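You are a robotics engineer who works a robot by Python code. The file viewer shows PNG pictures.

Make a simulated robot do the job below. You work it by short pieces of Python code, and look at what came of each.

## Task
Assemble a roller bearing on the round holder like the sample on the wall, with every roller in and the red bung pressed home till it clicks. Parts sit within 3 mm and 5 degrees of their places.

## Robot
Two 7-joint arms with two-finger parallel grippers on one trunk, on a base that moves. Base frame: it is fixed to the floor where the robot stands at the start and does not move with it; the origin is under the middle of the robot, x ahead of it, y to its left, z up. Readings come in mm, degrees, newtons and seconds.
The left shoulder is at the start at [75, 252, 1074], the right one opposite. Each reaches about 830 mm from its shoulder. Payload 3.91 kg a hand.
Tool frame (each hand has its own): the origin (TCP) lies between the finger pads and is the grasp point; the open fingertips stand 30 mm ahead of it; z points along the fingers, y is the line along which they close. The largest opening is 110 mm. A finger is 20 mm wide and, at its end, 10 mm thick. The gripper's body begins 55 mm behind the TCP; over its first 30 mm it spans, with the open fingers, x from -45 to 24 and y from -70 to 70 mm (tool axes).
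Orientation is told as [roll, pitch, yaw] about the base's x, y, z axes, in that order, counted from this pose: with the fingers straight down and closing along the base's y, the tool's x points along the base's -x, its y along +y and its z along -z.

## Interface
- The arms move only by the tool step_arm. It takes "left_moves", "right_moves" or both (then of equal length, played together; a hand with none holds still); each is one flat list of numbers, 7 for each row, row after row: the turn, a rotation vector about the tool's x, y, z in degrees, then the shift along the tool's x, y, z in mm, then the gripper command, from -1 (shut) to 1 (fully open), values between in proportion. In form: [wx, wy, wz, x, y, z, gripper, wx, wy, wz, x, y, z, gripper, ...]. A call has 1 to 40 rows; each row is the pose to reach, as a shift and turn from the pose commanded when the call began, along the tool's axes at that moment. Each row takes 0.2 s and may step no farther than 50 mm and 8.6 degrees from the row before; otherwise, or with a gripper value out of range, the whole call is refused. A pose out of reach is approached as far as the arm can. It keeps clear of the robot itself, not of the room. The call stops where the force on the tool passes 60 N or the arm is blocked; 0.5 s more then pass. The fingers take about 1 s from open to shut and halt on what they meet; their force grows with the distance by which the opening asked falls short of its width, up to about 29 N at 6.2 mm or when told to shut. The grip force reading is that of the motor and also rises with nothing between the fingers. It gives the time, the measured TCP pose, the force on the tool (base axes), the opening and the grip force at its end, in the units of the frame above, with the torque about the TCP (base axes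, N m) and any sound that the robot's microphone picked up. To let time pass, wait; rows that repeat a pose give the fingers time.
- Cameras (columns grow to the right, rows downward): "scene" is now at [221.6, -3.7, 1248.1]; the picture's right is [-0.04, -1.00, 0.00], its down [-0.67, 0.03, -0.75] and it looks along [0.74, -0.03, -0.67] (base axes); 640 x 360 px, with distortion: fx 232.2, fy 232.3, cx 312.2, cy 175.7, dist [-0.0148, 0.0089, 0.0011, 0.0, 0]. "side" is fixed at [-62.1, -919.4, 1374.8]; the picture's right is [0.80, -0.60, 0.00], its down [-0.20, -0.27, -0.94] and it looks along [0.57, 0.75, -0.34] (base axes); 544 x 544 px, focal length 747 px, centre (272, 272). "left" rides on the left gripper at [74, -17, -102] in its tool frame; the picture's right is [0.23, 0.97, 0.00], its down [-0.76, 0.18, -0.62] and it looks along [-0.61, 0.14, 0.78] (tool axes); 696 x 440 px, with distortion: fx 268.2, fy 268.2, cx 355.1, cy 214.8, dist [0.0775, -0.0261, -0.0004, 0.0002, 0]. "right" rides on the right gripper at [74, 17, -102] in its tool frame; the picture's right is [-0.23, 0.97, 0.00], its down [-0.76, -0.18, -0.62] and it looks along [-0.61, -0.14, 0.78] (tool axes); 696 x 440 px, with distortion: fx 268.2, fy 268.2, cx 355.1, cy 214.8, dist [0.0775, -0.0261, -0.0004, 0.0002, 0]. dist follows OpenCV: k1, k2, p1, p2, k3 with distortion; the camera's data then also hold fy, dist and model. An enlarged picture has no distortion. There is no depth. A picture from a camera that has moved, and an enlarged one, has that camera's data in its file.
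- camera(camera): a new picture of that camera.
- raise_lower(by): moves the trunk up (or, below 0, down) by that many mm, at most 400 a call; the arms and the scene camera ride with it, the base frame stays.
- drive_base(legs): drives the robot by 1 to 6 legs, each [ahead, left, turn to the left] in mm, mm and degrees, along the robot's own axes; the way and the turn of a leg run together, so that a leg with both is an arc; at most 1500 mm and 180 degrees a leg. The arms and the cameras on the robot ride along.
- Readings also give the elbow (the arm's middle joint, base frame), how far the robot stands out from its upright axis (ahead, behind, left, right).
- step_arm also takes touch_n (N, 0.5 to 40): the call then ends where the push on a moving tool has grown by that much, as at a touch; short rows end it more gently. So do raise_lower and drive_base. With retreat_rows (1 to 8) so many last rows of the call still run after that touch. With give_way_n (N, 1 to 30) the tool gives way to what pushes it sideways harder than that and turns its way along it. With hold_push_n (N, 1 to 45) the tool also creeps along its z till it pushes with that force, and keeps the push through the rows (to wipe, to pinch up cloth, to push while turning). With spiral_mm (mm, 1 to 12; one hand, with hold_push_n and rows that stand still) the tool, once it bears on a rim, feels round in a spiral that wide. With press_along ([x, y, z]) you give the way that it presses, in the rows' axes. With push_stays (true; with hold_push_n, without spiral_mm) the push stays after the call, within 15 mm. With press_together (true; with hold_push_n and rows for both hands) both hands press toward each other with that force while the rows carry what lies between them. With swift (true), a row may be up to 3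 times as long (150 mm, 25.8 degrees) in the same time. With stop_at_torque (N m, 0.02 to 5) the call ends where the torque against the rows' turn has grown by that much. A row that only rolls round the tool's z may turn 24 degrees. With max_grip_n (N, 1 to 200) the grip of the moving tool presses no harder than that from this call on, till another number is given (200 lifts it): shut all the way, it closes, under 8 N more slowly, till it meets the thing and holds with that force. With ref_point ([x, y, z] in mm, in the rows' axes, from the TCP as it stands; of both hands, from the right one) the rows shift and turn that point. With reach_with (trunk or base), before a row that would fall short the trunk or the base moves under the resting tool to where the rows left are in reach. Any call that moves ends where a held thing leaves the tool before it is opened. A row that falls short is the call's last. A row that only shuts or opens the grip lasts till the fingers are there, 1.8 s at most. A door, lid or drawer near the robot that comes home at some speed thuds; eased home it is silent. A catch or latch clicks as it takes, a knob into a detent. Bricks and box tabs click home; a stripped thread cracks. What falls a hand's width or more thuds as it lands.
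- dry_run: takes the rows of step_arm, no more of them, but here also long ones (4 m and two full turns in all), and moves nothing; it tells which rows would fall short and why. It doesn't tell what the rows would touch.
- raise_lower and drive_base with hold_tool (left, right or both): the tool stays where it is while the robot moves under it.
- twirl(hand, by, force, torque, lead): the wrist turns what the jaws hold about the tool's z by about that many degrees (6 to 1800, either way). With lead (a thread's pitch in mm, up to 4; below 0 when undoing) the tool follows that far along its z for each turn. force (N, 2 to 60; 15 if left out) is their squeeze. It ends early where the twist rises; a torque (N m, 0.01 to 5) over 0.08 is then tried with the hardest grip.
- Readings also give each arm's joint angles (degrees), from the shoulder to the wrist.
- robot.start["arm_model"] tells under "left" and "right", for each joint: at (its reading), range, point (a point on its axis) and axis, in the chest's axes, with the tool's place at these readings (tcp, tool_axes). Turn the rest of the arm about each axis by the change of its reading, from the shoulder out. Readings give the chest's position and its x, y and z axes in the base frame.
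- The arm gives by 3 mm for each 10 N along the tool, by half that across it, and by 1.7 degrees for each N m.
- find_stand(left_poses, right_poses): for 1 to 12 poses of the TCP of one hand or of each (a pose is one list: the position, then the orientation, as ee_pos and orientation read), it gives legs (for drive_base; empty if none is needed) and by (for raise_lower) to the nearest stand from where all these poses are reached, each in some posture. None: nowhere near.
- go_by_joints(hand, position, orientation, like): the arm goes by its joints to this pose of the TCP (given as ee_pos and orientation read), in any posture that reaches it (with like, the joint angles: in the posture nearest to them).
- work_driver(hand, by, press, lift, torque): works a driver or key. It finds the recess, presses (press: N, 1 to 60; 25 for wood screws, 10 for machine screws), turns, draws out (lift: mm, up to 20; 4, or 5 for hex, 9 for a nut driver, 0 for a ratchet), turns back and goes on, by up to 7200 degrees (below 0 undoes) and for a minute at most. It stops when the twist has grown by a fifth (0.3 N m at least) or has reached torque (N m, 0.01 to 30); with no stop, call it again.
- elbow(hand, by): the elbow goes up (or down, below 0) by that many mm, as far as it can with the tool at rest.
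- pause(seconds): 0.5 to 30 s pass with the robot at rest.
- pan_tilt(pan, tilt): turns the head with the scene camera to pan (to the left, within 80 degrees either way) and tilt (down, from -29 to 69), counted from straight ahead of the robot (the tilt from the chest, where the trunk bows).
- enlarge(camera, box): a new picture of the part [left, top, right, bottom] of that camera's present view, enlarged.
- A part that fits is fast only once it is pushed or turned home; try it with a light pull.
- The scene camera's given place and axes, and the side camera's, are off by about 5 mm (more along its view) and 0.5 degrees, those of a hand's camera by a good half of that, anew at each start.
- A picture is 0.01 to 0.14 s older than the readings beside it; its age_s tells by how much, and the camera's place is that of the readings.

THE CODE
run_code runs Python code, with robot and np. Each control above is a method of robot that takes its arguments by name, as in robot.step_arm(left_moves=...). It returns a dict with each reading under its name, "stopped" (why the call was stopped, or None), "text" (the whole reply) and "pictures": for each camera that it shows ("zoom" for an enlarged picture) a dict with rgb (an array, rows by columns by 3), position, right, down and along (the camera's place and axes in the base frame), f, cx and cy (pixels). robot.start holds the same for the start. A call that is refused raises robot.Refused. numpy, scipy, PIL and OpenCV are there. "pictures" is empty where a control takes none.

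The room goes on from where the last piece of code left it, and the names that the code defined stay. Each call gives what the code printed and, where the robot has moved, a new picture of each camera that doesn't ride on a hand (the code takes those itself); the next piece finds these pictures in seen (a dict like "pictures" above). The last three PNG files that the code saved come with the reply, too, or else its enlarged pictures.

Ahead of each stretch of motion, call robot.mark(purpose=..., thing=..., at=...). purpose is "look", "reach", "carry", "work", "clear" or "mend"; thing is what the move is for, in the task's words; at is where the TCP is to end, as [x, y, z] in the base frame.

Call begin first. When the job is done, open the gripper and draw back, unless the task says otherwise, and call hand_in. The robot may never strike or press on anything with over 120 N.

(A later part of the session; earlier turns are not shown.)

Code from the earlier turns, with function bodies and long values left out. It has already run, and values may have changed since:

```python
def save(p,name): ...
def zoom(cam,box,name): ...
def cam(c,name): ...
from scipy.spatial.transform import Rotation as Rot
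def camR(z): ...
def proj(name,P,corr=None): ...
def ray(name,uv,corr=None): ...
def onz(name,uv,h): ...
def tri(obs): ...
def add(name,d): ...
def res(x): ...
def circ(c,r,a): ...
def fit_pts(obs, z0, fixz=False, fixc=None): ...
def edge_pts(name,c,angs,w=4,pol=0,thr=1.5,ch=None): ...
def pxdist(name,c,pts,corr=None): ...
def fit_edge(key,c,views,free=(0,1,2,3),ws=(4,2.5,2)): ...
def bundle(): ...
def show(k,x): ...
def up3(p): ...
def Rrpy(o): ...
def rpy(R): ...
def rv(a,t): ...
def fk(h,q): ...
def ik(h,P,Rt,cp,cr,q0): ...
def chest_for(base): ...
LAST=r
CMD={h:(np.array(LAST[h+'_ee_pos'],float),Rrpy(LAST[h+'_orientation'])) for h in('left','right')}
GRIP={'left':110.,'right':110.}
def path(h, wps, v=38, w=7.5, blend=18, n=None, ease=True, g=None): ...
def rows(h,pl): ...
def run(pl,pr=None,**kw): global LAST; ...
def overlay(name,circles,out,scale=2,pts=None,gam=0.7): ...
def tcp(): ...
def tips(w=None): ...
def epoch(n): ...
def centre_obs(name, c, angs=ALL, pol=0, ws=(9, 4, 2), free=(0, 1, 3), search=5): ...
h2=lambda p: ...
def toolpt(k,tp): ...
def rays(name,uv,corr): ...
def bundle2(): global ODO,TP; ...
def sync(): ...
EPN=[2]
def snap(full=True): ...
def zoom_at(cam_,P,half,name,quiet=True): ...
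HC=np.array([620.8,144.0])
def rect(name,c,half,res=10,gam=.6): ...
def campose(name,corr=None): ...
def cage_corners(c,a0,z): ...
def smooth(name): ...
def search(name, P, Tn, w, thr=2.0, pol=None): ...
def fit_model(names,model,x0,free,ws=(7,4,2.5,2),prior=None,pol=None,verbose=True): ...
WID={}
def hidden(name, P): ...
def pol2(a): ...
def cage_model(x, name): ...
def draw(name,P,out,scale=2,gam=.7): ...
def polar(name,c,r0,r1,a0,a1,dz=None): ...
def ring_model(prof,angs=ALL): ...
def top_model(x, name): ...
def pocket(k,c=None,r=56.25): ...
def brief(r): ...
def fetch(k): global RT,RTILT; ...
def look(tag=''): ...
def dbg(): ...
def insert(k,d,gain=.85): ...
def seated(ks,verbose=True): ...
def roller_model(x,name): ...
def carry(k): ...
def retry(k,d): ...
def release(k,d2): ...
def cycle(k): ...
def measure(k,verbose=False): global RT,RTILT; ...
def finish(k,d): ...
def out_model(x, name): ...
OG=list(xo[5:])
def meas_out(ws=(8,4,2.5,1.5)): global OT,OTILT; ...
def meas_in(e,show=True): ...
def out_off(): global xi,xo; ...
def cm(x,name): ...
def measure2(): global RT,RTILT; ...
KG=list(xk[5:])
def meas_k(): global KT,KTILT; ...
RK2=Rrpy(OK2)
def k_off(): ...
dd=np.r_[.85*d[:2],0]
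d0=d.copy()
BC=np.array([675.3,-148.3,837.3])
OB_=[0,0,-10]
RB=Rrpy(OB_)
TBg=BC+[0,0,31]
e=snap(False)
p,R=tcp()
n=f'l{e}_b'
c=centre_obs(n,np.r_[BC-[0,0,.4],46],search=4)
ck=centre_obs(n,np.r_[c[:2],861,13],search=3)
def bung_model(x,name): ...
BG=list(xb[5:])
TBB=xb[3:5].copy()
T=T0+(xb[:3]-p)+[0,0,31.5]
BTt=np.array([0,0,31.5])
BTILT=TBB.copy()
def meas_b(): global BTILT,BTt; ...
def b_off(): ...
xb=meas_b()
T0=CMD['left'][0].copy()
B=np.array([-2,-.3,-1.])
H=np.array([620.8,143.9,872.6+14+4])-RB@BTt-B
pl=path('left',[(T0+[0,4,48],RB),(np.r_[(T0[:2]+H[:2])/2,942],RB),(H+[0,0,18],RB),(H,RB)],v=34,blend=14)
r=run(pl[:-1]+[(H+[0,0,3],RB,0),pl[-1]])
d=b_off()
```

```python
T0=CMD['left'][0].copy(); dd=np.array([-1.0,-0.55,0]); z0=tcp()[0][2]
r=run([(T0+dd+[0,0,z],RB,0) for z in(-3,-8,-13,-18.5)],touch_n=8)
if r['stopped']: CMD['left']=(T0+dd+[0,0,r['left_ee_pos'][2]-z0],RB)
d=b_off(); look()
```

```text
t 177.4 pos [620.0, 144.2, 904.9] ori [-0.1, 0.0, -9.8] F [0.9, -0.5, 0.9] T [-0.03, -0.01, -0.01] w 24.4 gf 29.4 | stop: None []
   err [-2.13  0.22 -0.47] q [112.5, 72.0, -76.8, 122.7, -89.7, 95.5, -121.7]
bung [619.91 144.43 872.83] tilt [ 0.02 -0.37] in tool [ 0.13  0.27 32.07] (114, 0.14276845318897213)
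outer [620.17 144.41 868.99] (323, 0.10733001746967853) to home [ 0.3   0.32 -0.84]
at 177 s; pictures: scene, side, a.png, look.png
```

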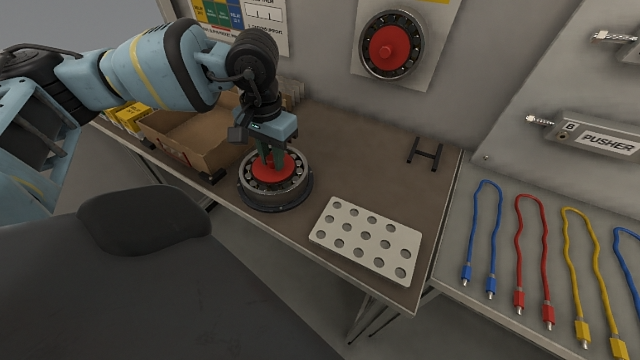

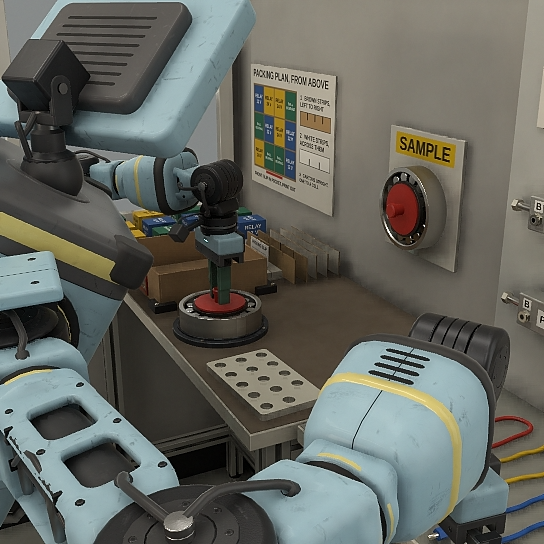

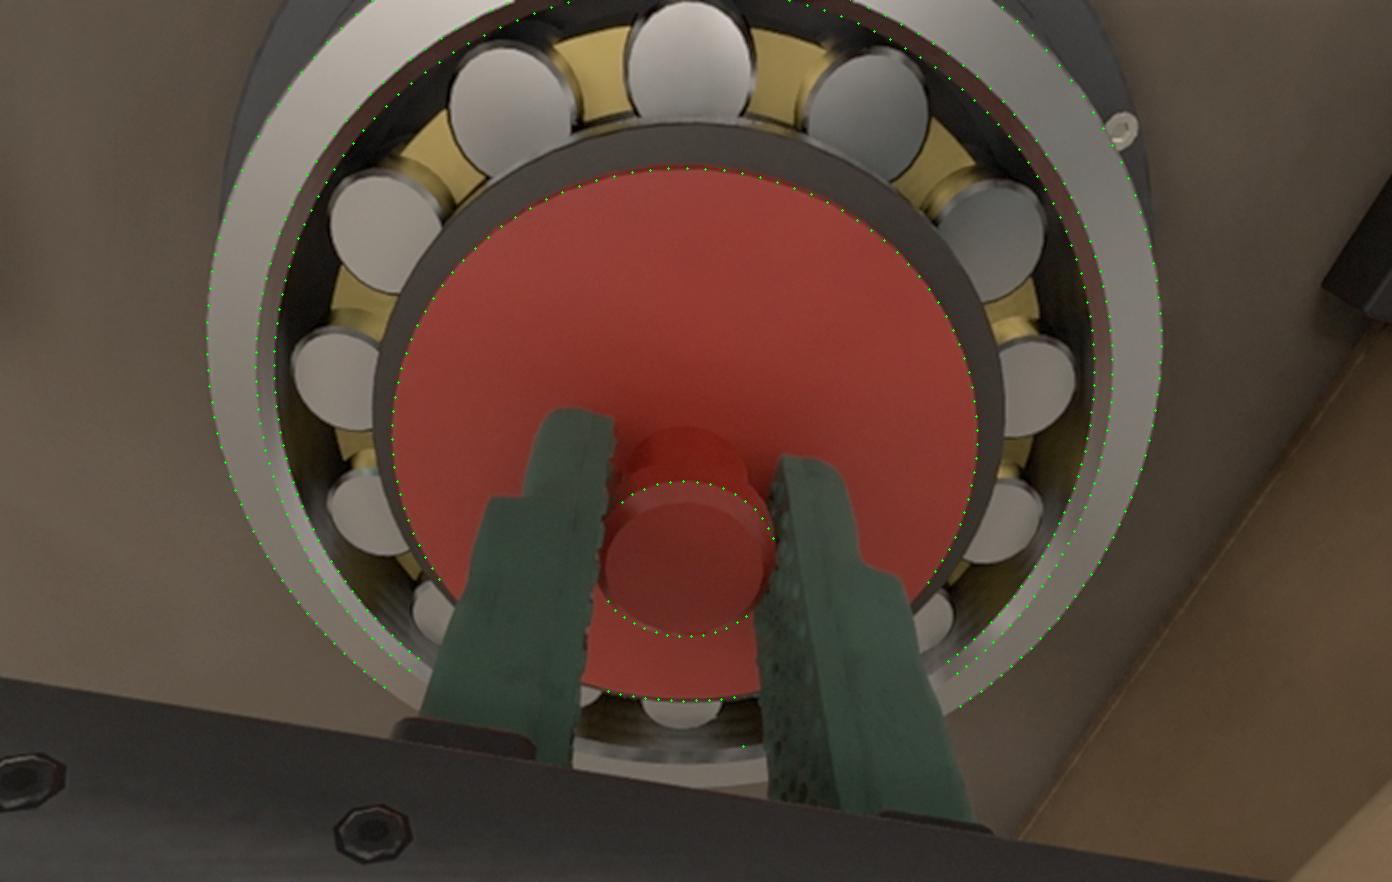

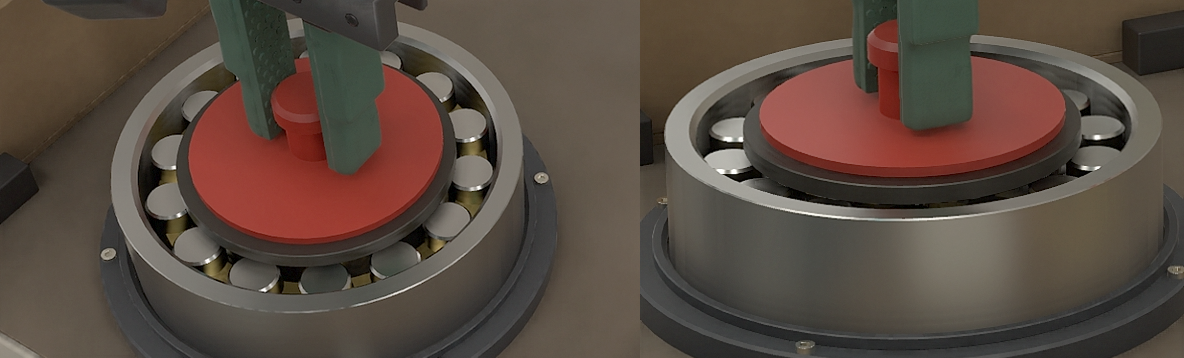

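```python
T0=CMD['left'][0].copy(); robot.mark(purpose='work',thing='red bung',at=list(T0-[0,0,1]))
r=run([(T0,RB,0)]*6,hold_push_n=25); print(r['text'])
d=b_off(); look()
```

```text
t 178.7 pos [619.3, 143.9, 903.3] ori [0.0, -0.6, -9.7] F [1.7, 2.1, 23.1] T [0.02, 0.02, 0.02] w 24.4 gf 29.0 | stop: None ['heard: snap']
   err [-2.83 -0.08 -2.07] q [112.0, 72.2, -76.7, 122.6, -90.2, 95.0, -121.9]
time_s: 178.7
left_ee_pos: [619.3, 143.9, 903.3]
left_orientation: [0.0, -0.6, -9.7]
left_wrist_force: [1.7, 2.1, 23.1]
left_mean force: [2.36, 2.09, 18.45]
left_ft_torque: [0.02, 0.02, 0.02]
left_gripper_width: 24.4
left_finger_force: 29.0
left_joint angles: [112.0, 72.2, -76.7, 122.6, -90.2, 95.0, -121.9]
left_elbow: [477.7, 417.5, 1062.6]
right_ee_pos: [383.3, -575.0, 917.3]
right_orientation: [0.1, -0.1, -17.6]
right_wrist_force: [-0.7, -0.7, -0.1]
right_mean force: [-0.24, -0.07, 0.17]
right_ft_torque: [0.04, 0.02, -0.01]
right_gripper_width: 110.0
right_finger_force: 0.1
right_joint angles: [124.2, 81.1, -88.1, 118.5, -87.3, 94.0, -142.4]
right_elbow: [85.3, -654.0, 1084.3]
left joints allow a turn about the tool's z of: [50.0, -290.0]
trunk travel left (down, up): [-343.0, 172.0]
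robot x, y, heading: [112.5, -54.2, -17.6]
stands out: [474.0, 309.0, 630.0, 644.0]
chest position: [165.9, -71.8, 1088.0]
chest axes: [[0.8155, -0.2588, -0.5177], [0.3029, 0.953, 0.0007], [0.4932, -0.1574, 0.8556]]
head pan, tilt: [38.0, 48.0]
heard: snap
bung [619.06 143.67 871.01] tilt [-0.08 -0.17] in tool [ 0.54 -0.27 32.28] (115, 0.17067493902161887)
outer [618.79 143.45 868.29] (317, 0.1043161872885634) to home [-0.17  0.16  0.27]
at 179 s; pictures: scene, side, a.png, look.png
```

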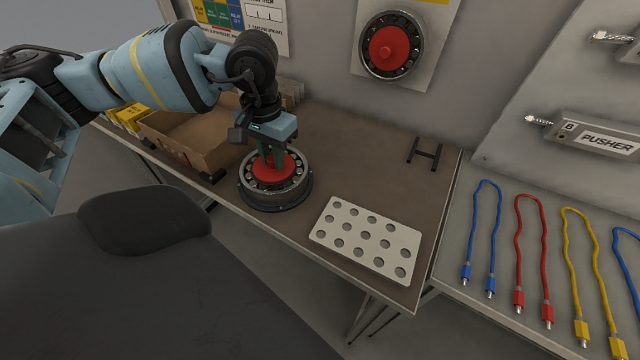

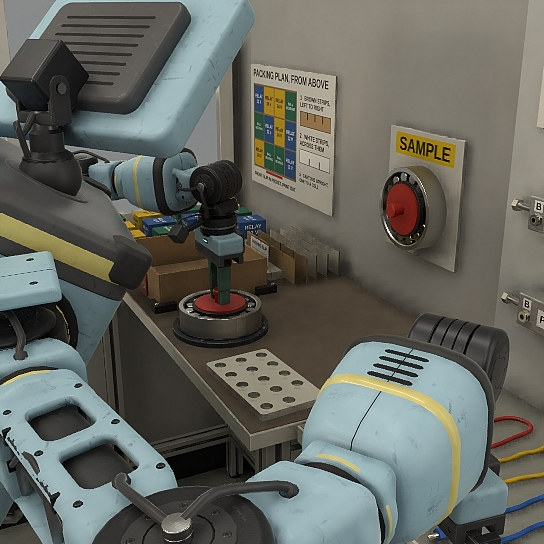

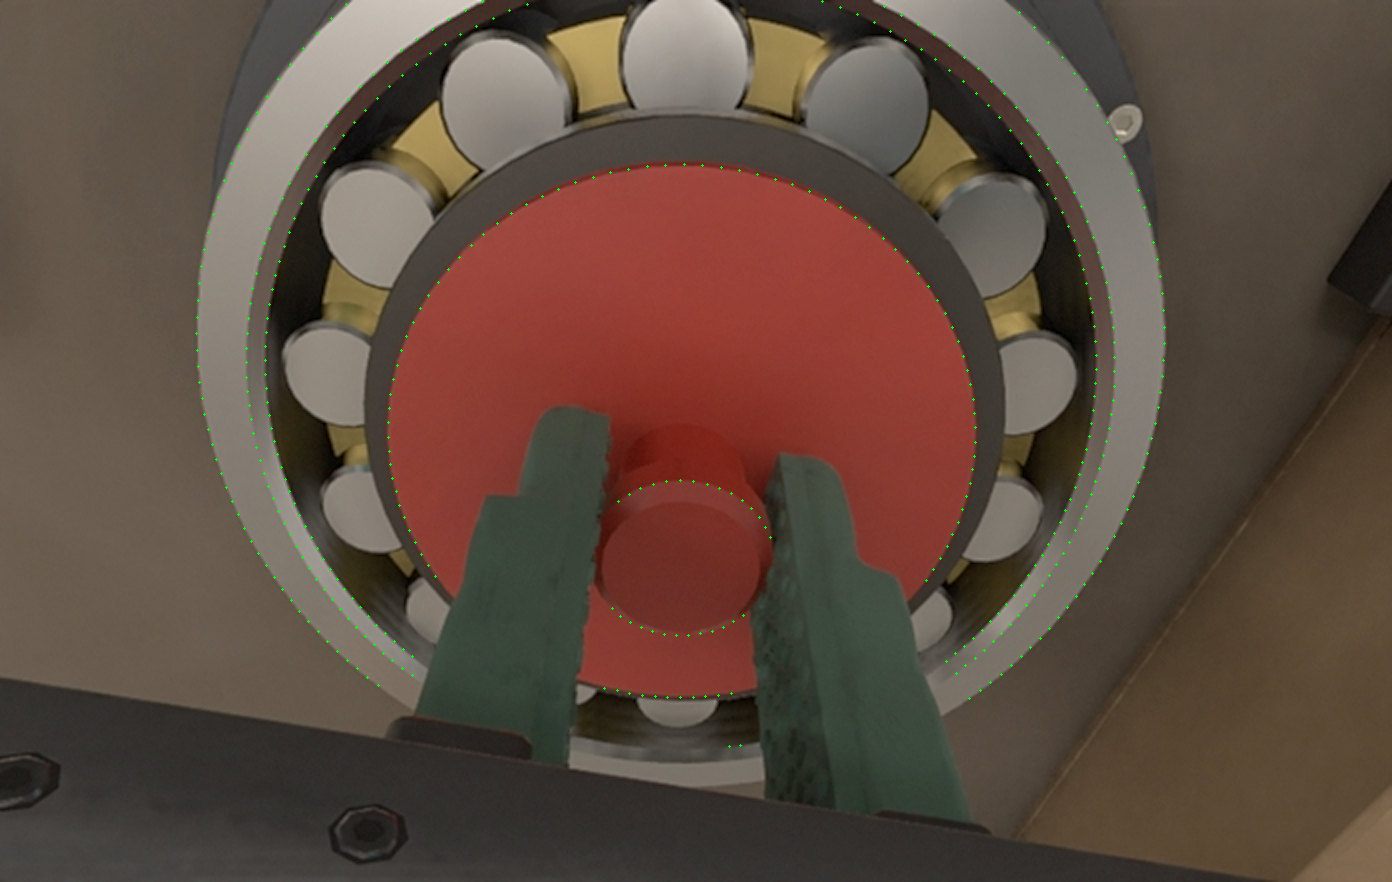

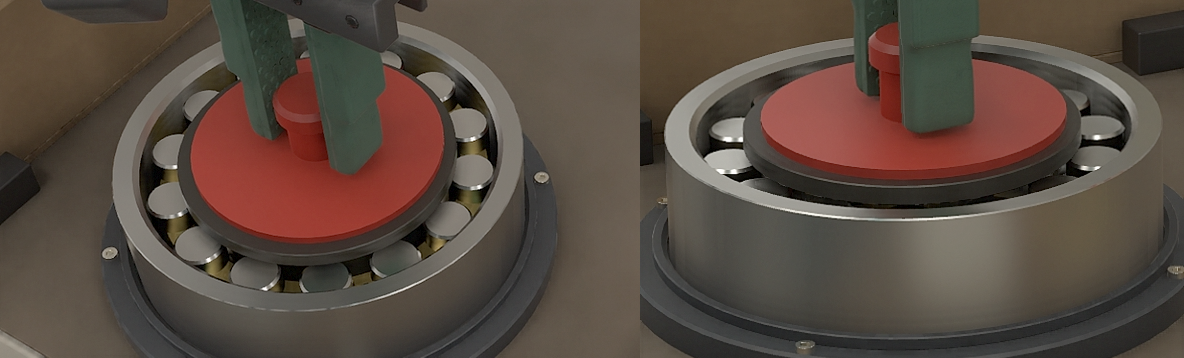

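```python
T0=CMD['left'][0].copy(); robot.mark(purpose='work',thing='red bung',at=list(T0+[0,0,1.5]))
r=run([(T0+[0,0,.8],RB,0),(T0+[0,0,1.6],RB,0)])
d=b_off(); look()
```

```text
t 179.3 pos [619.3, 143.9, 903.3] ori [0.0, -0.6, -9.7] F [0.9, 3.9, 20.1] T [0.0, -0.03, -0.01] w 24.4 gf 29.5 | stop: None []
   err [ 0.   0.  -1.6] q [112.0, 72.1, -76.6, 122.7, -90.2, 95.1, -121.9]
bung [619.03 143.72 871.02] tilt [-0.07 -0.19] in tool [ 0.57 -0.22 32.27] (113, 0.1404599883608499)
outer [618.77 143.5  868.28] (317, 0.10652286847070214) to home [-0.17  0.15  0.26]
at 179 s; pictures: scene, side, a.png, look.png
```

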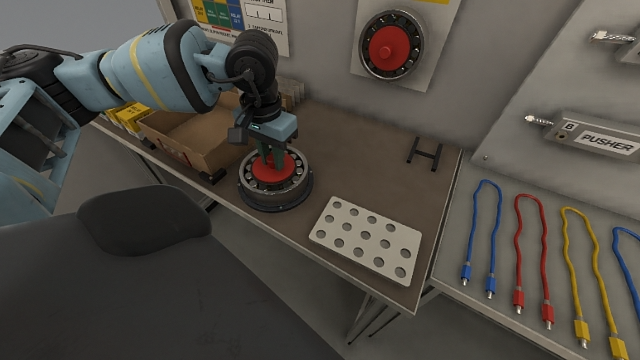

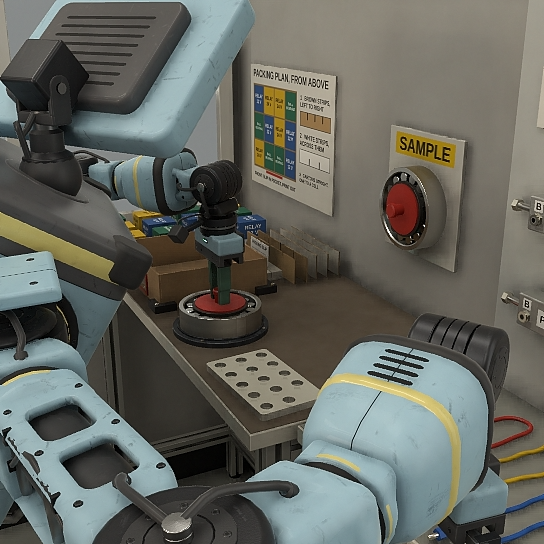

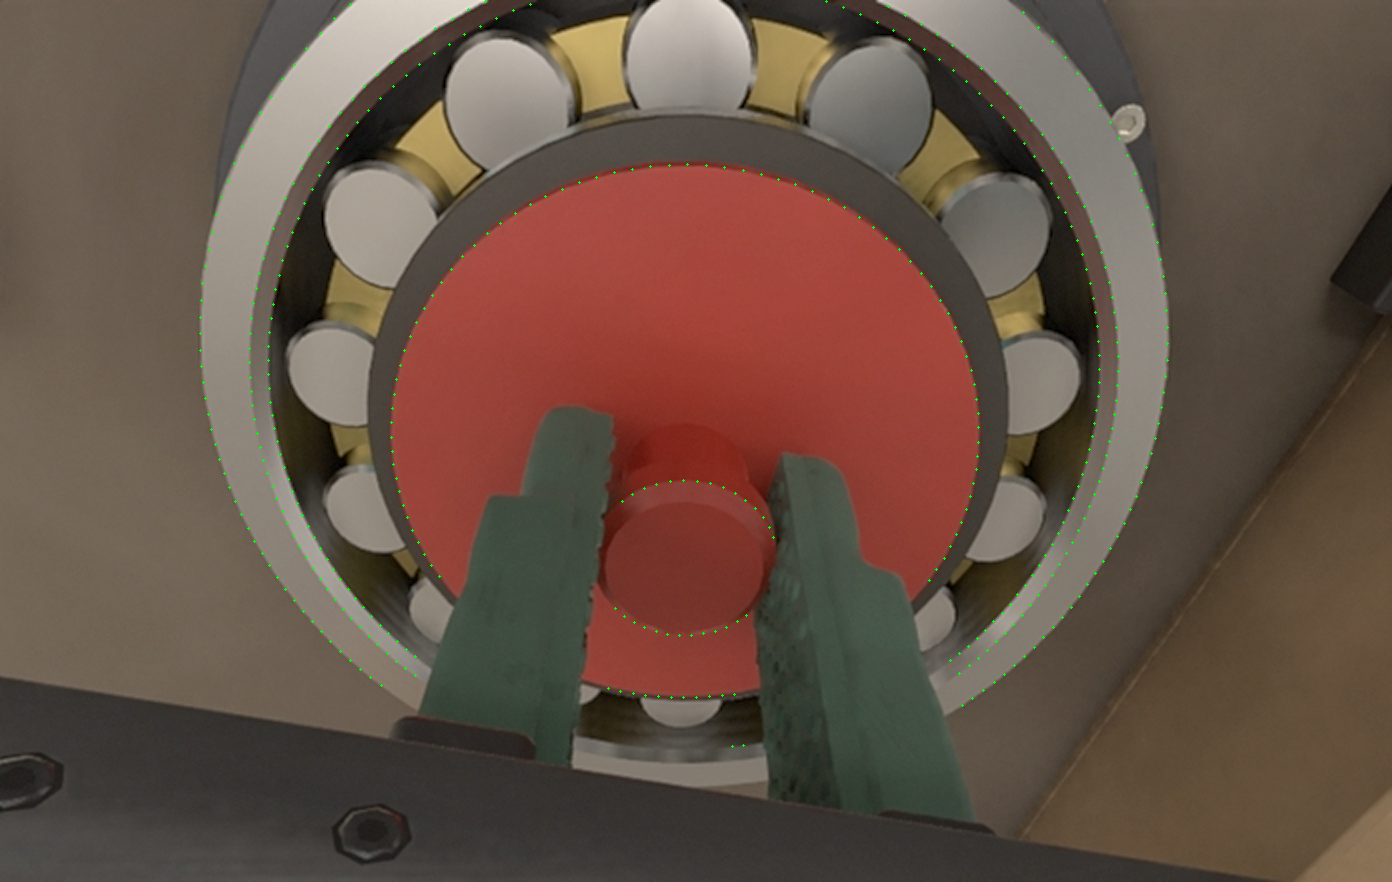

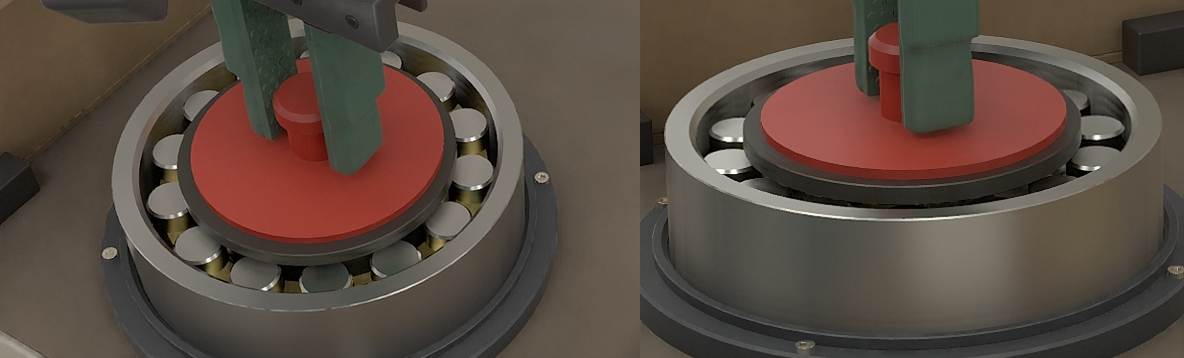

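```python
T0=CMD['left'][0].copy()
r=run([(T0+[0,0,5],RB,0),(T0+[0,0,8],RB,0)])
d=b_off()
```

```text
t 179.9 pos [619.3, 143.9, 903.3] ori [-0.1, -0.3, -9.7] F [1.5, 1.1, 1.3] T [-0.04, -0.13, 0.0] w 24.4 gf 29.2 | stop: None []
   err [ 0.   0.  -9.6] q [112.0, 72.1, -76.5, 122.8, -90.0, 95.3, -121.7]
bung [619.08 143.94 871.02] tilt [-0.07  0.07] in tool [ 0.39  0.06 32.28] (116, 0.16494790094889294)
outer [618.83 143.73 868.35] (319, 0.1038812558944506) to home [-0.08  0.16  0.33]
at 180 s; pictures: scene, side, a.png
```

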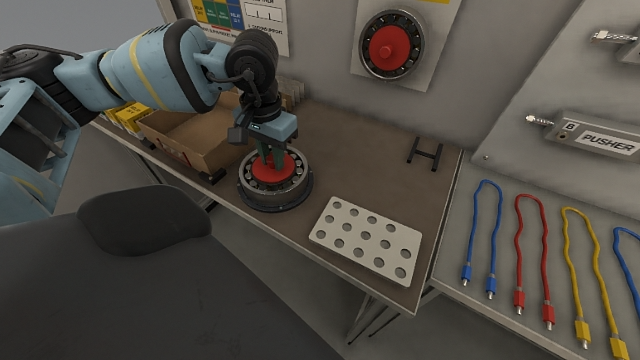

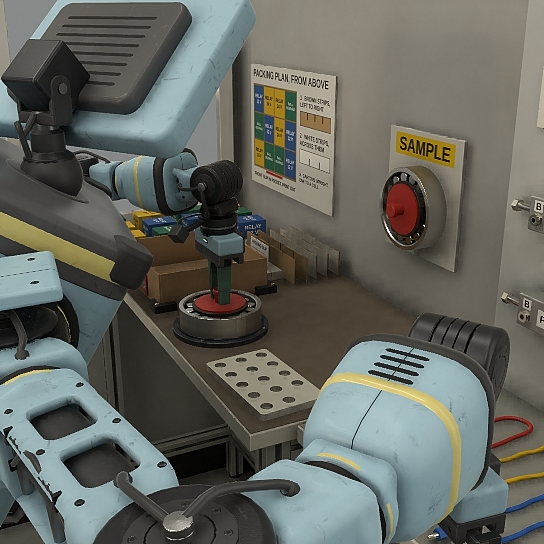

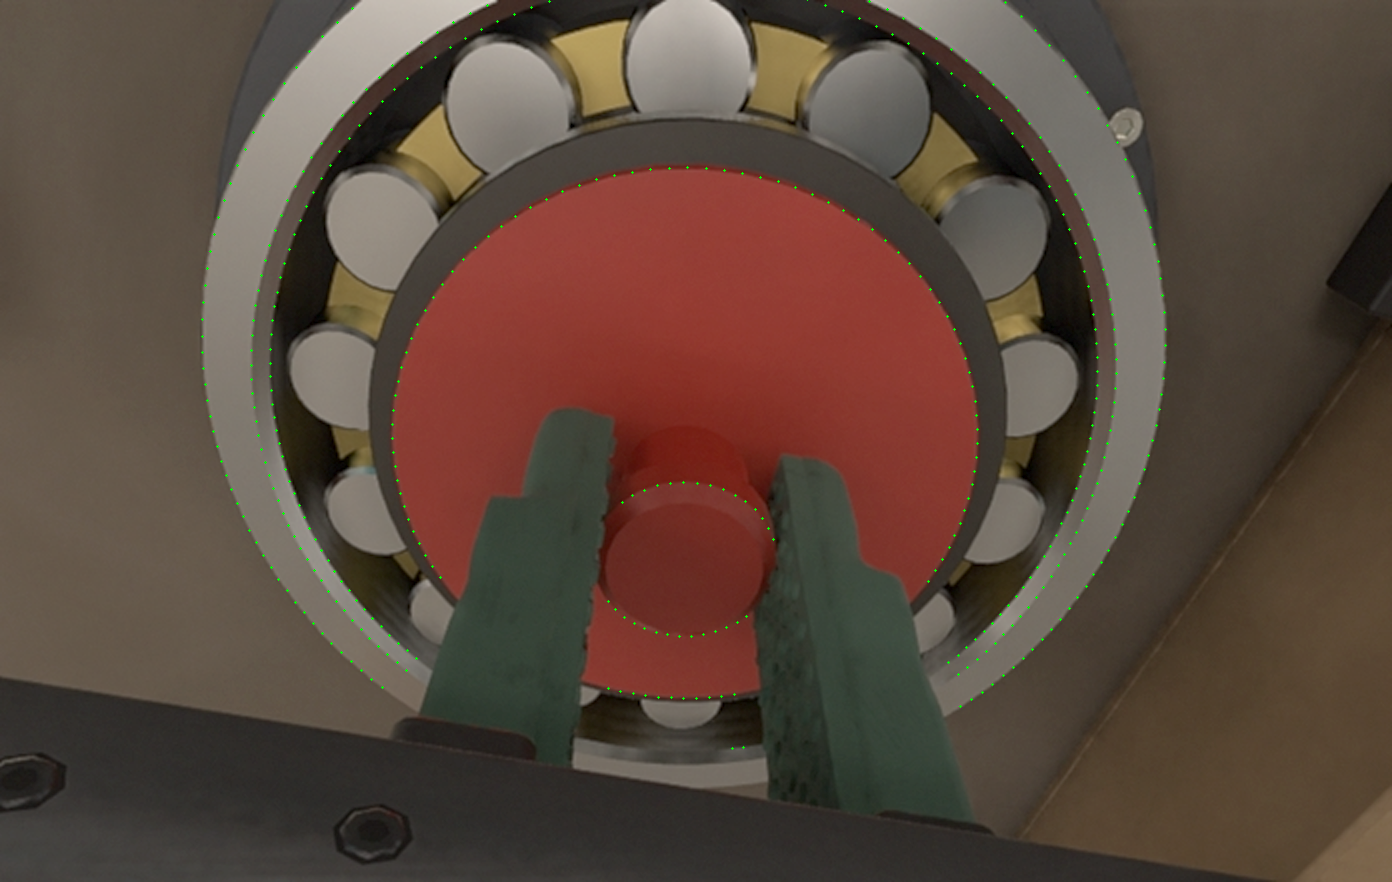

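```python
CMD['left']=(np.array([622.1,144,903.8]),RB); T0=CMD['left'][0].copy()
r=run([(T0+[0,0,2.6],RB,0)])
d=b_off(); look()
```

```text
t 180.4 pos [619.4, 143.9, 903.3] ori [0.0, -0.2, -9.7] F [1.8, 0.9, -5.9] T [-0.07, -0.13, 0.03] w 24.4 gf 28.7 | stop: None []
   err [-2.7 -0.1 -3.1] q [112.0, 72.0, -76.4, 122.8, -89.9, 95.4, -121.7]
bung [619.19 143.8  871.08] tilt [-0.07 -0.12] in tool [ 0.3  -0.14 32.22] (114, 0.15738332599545912)
outer [618.93 143.57 868.35] (319, 0.11395730191121162) to home [-0.16  0.15  0.27]
at 180 s; pictures: scene, side, a.png, look.png
```

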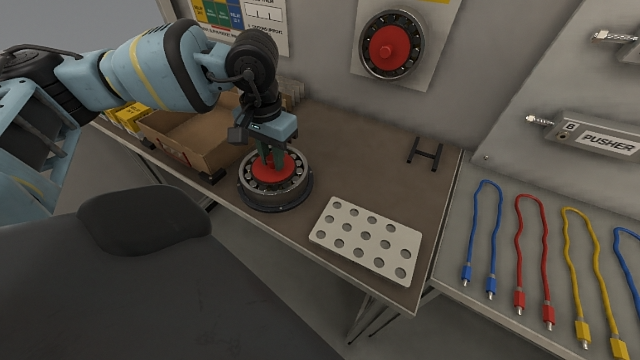

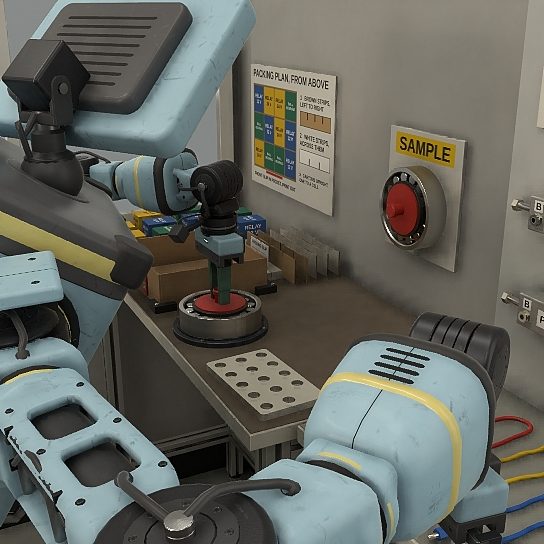

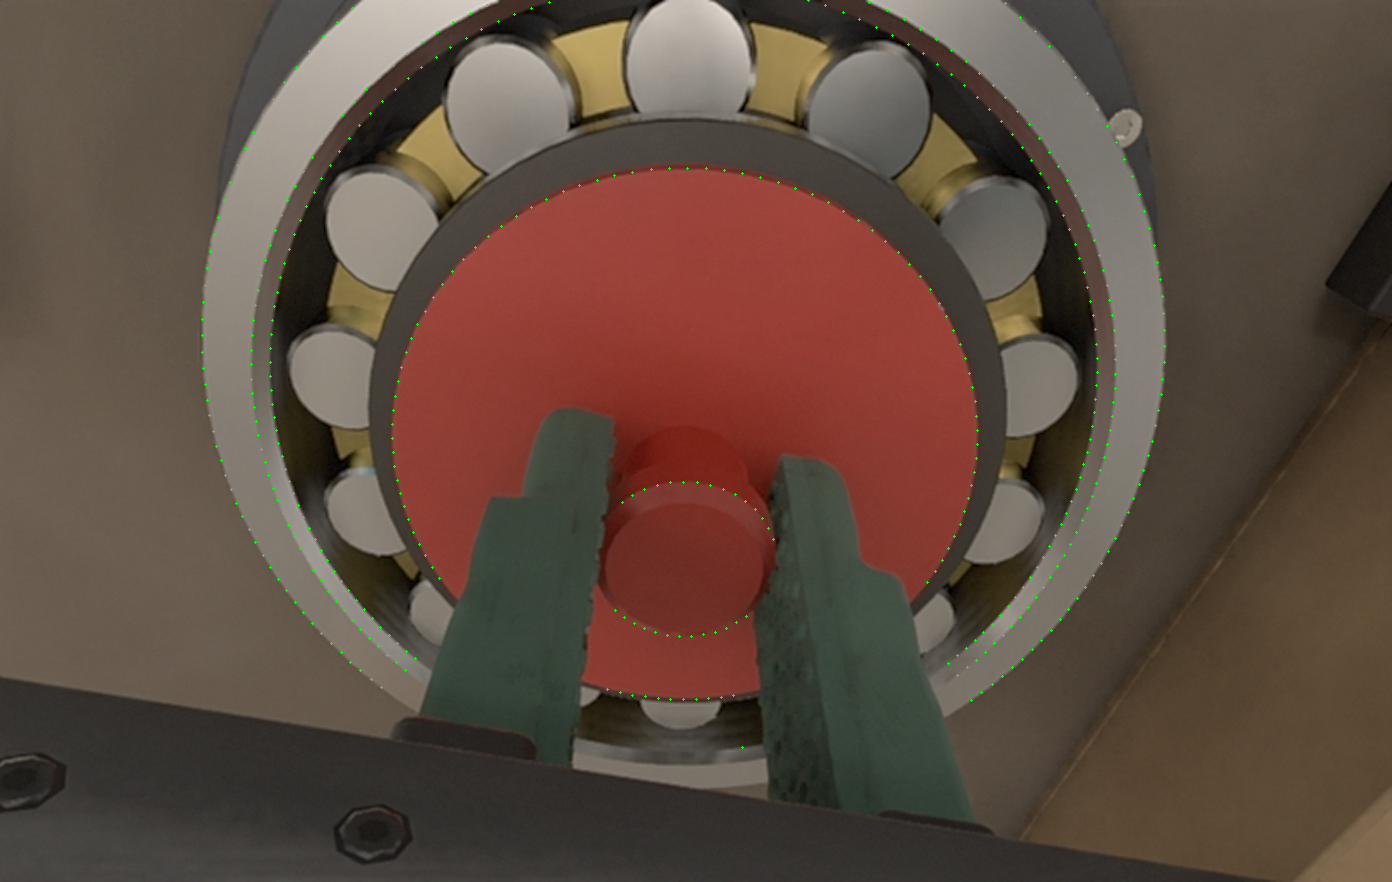

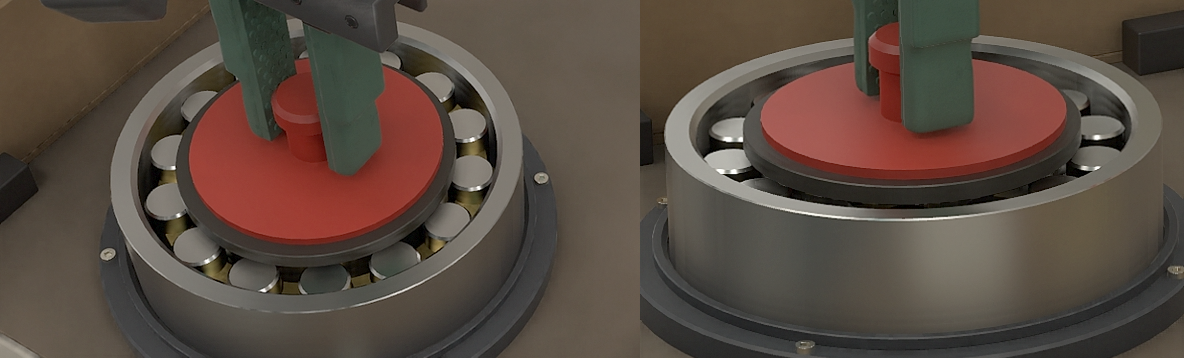

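```python
T0=CMD['left'][0].copy(); E=np.array([675,150,1030.])
robot.mark(purpose='clear',thing='red bung',at=list(E))
GRIP['left']=60
r=run([(T0,RB,60)]+path('left',[(T0+[0,0,50],RB,110),(E,RB,110)],v=34,blend=14))
e=snap(False); WID[e]=LAST['left_gripper_width']; n=f'l{e}_f'; zoom_at('left',np.r_[HC,865],150,n)
xo=fit_model([n],out_model,[620.3,144,869.2,.05,-.2,*OG],[0,1,2,3,4],ws=(5,3,1.5))
xb=fit_model([n],bung_model,[*xo[:3]+[0,0,2.8],*xo[3:5],*BG],[0,1,2,3,4],ws=(3,2,1.5))
xk=fit_model([n],ring_model([(50.6,-.3)]),[*xo[:5]],[0,1],ws=(3,2,1.5))
roller_model.cp=campose(n)[0]; roller_model.top=True; xg=np.r_[xo[:3]-[0,0,15.1],15.35]; out=[]
for k in range(14):
    y=fit_model([n],roller_model,[*(pocket(k,xg)+[0,0,8]),0,0,26.05],[0,1],ws=(3,2,1.5),verbose=False); out.append(np.linalg.norm(y[:2]-pocket(k,xg)[:2]))
print('roller offsets',np.array(out))
overlay(n,[],'a.png'); look()
zoom_at('scene',[905,-18,1035],75,f'c{e}_s'); overlay(f'c{e}_s',[],'b.png')
```

```text
t 183.1 pos [671.6, 151.0, 1028.4] ori [0.0, 0.1, -10.2] F [-0.6, -0.2, -0.1] T [0.0, -0.06, -0.01] w 109.8 gf 0.0 | stop: None []
   err [-3.4  1.  -1.6] q [127.6, 64.3, -73.5, 105.5, -80.9, 110.5, -129.4]
['l97_f'] [618.96 144.14 869.16   0.11  -0.98  67.43  65.4    2.08  74.47   0.09] n [315] med 0.06
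['l97_f'] [619.38 144.35 871.85  -0.03  -0.37  12.88  23.59] n [119] med 0.08
['l97_f'] [619.07 144.72 869.16   0.11  -0.98] n [74] med 0.32
Traceback (most recent call last):
  File "code91", line 12, in <module>
    y=fit_model([n],roller_model,[*(pocket(k,xg)+[0,0,8]),0,0,26.05],[0,1],ws=(3,2,1.5),verbose=False); out.append(np.linalg.norm(y[:2]-pocket(k,xg)[:2]))
  File "code33", line 34, in fit_model
    s=least_squares(f,np.zeros(len(free)),loss='cauchy',f_scale=max(.5,w/5)); x[free]+=s.x
  File "code33", line 33, in f
    return np.concatenate(r)
           ~~~~~~~~~~~~~~^^^
ValueError: need at least one array to concatenate
at 183 s; pictures: scene, side, 643_zoom.png
```

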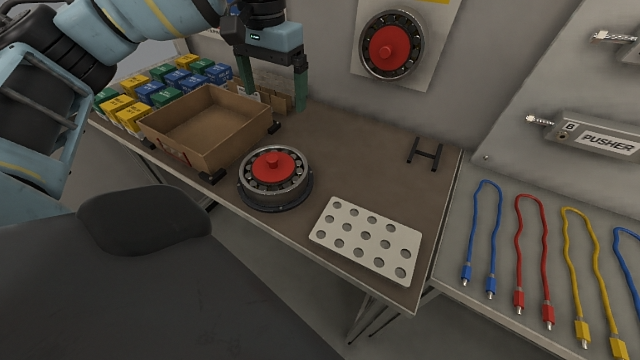

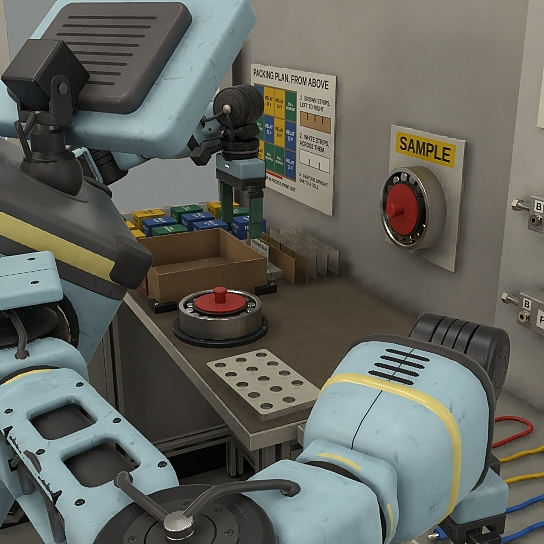

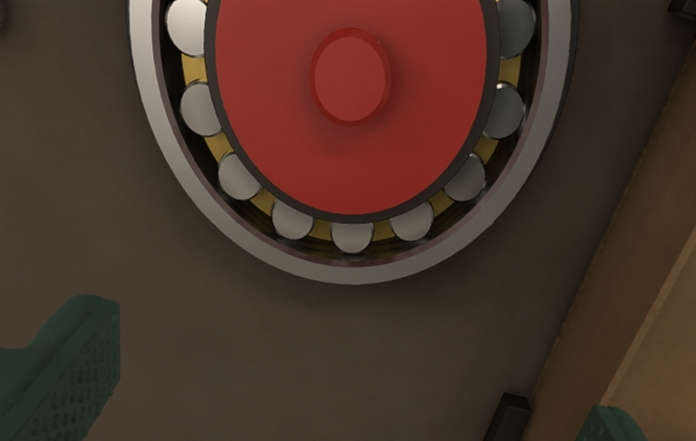

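```python
from PIL import Image
import numpy as np
r1 = robot.camera(camera="scene"); r2 = robot.camera(camera="side"); r3 = robot.camera(camera="left")
Image.fromarray(r1["pictures"]["scene"]["rgb"]).resize((1280,720)).save("f_scene.png")
Image.fromarray(r2["pictures"]["side"]["rgb"]).resize((1088,1088)).save("f_side.png")
Image.fromarray(r3["pictures"]["left"]["rgb"]).resize((1392,880)).save("f_left.png")
print(r3["text"])
```

```text
taken
at 183 s; pictures: f_scene.png, f_side.png, f_left.png
```

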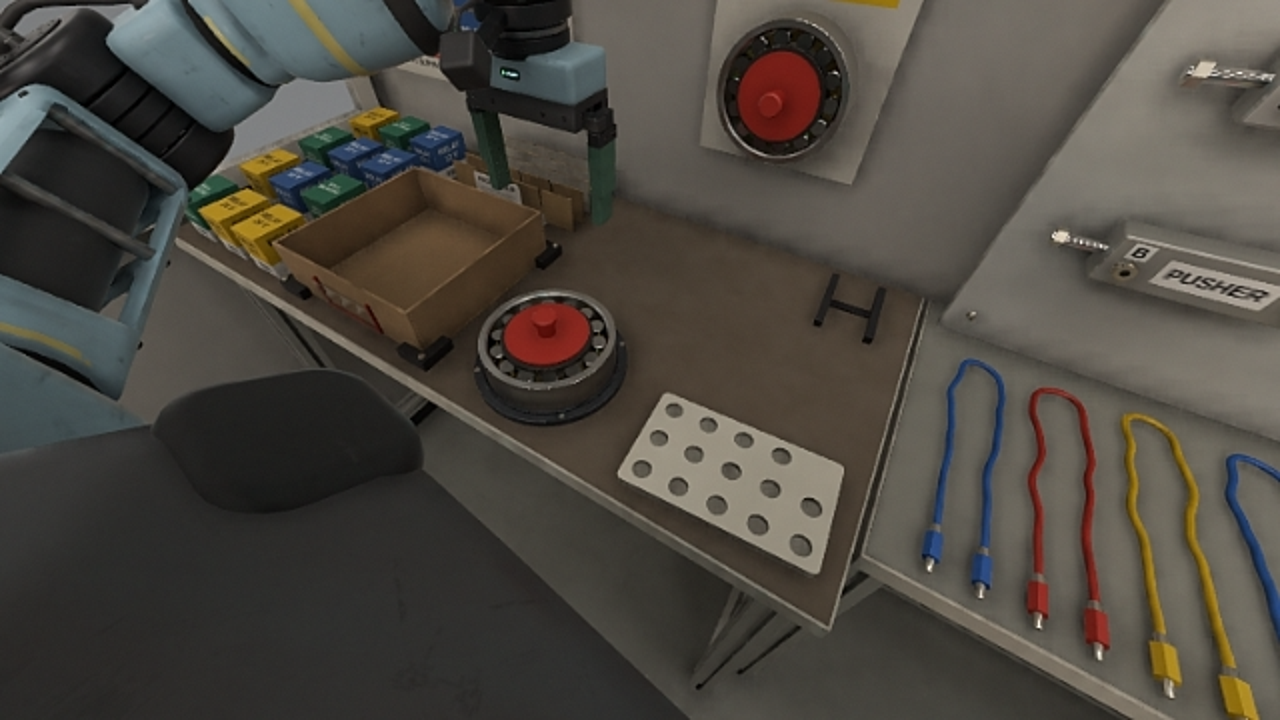

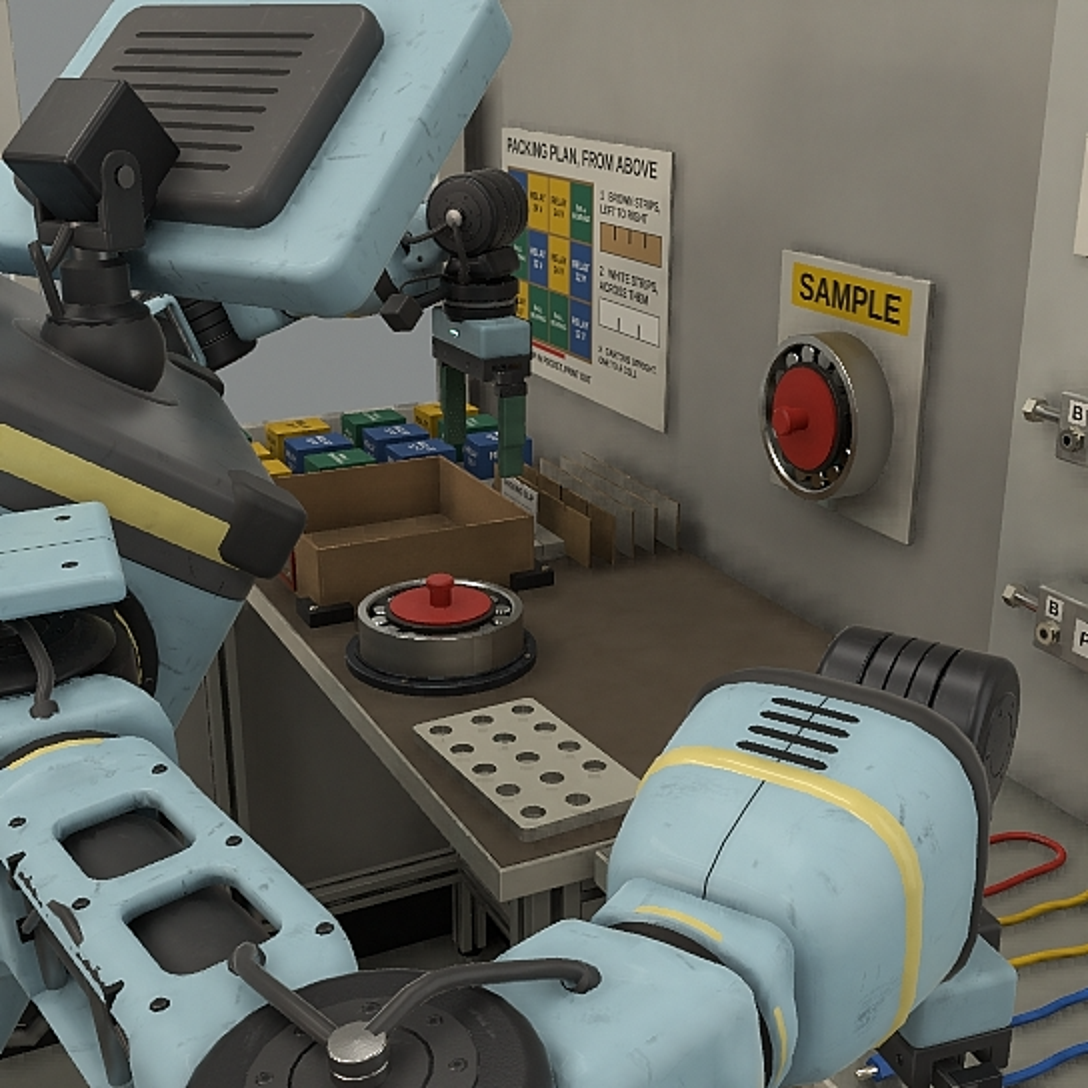

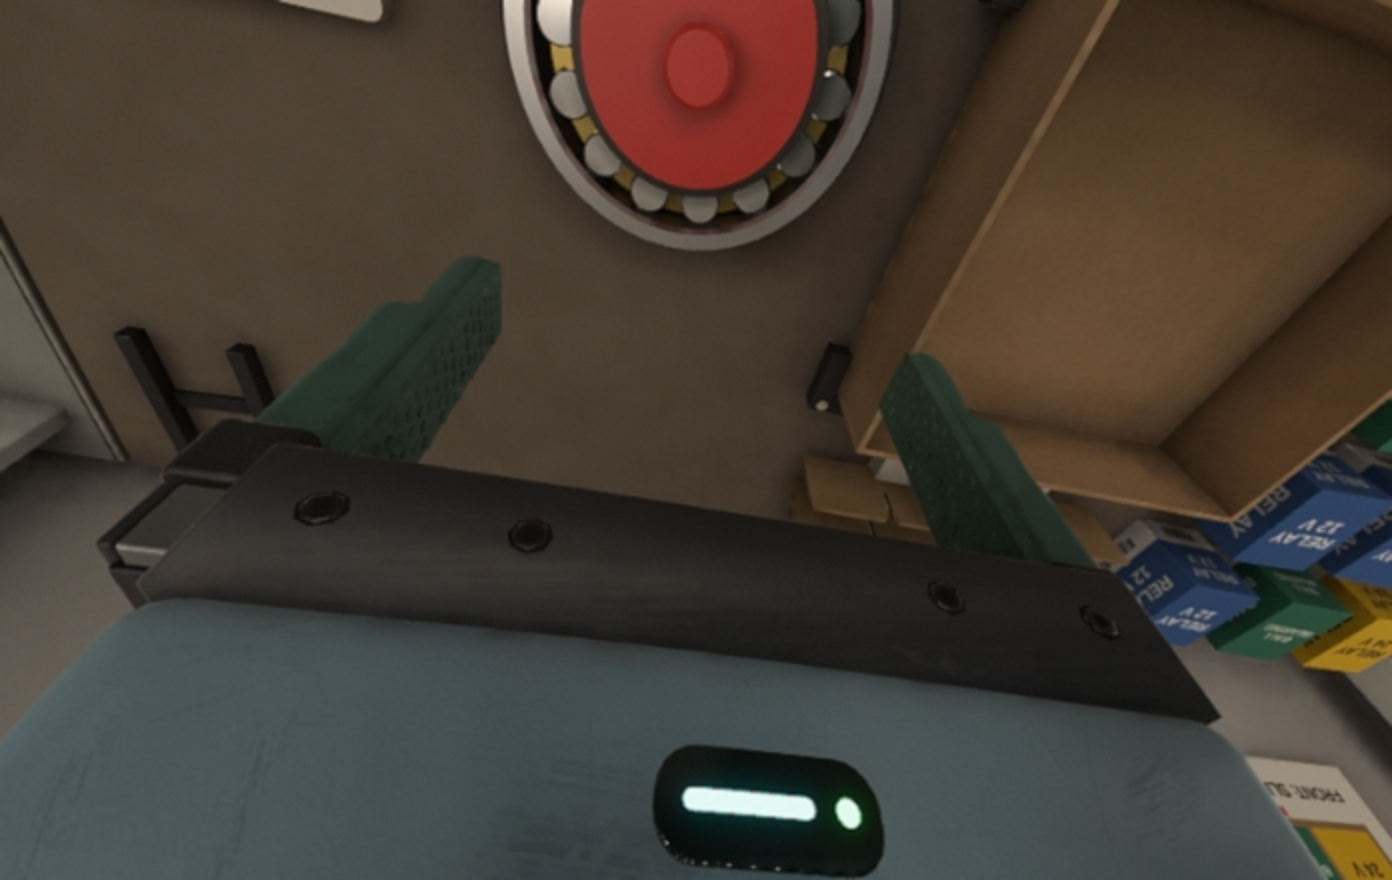

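Request:
hand_in()

```text
Handed in.
```

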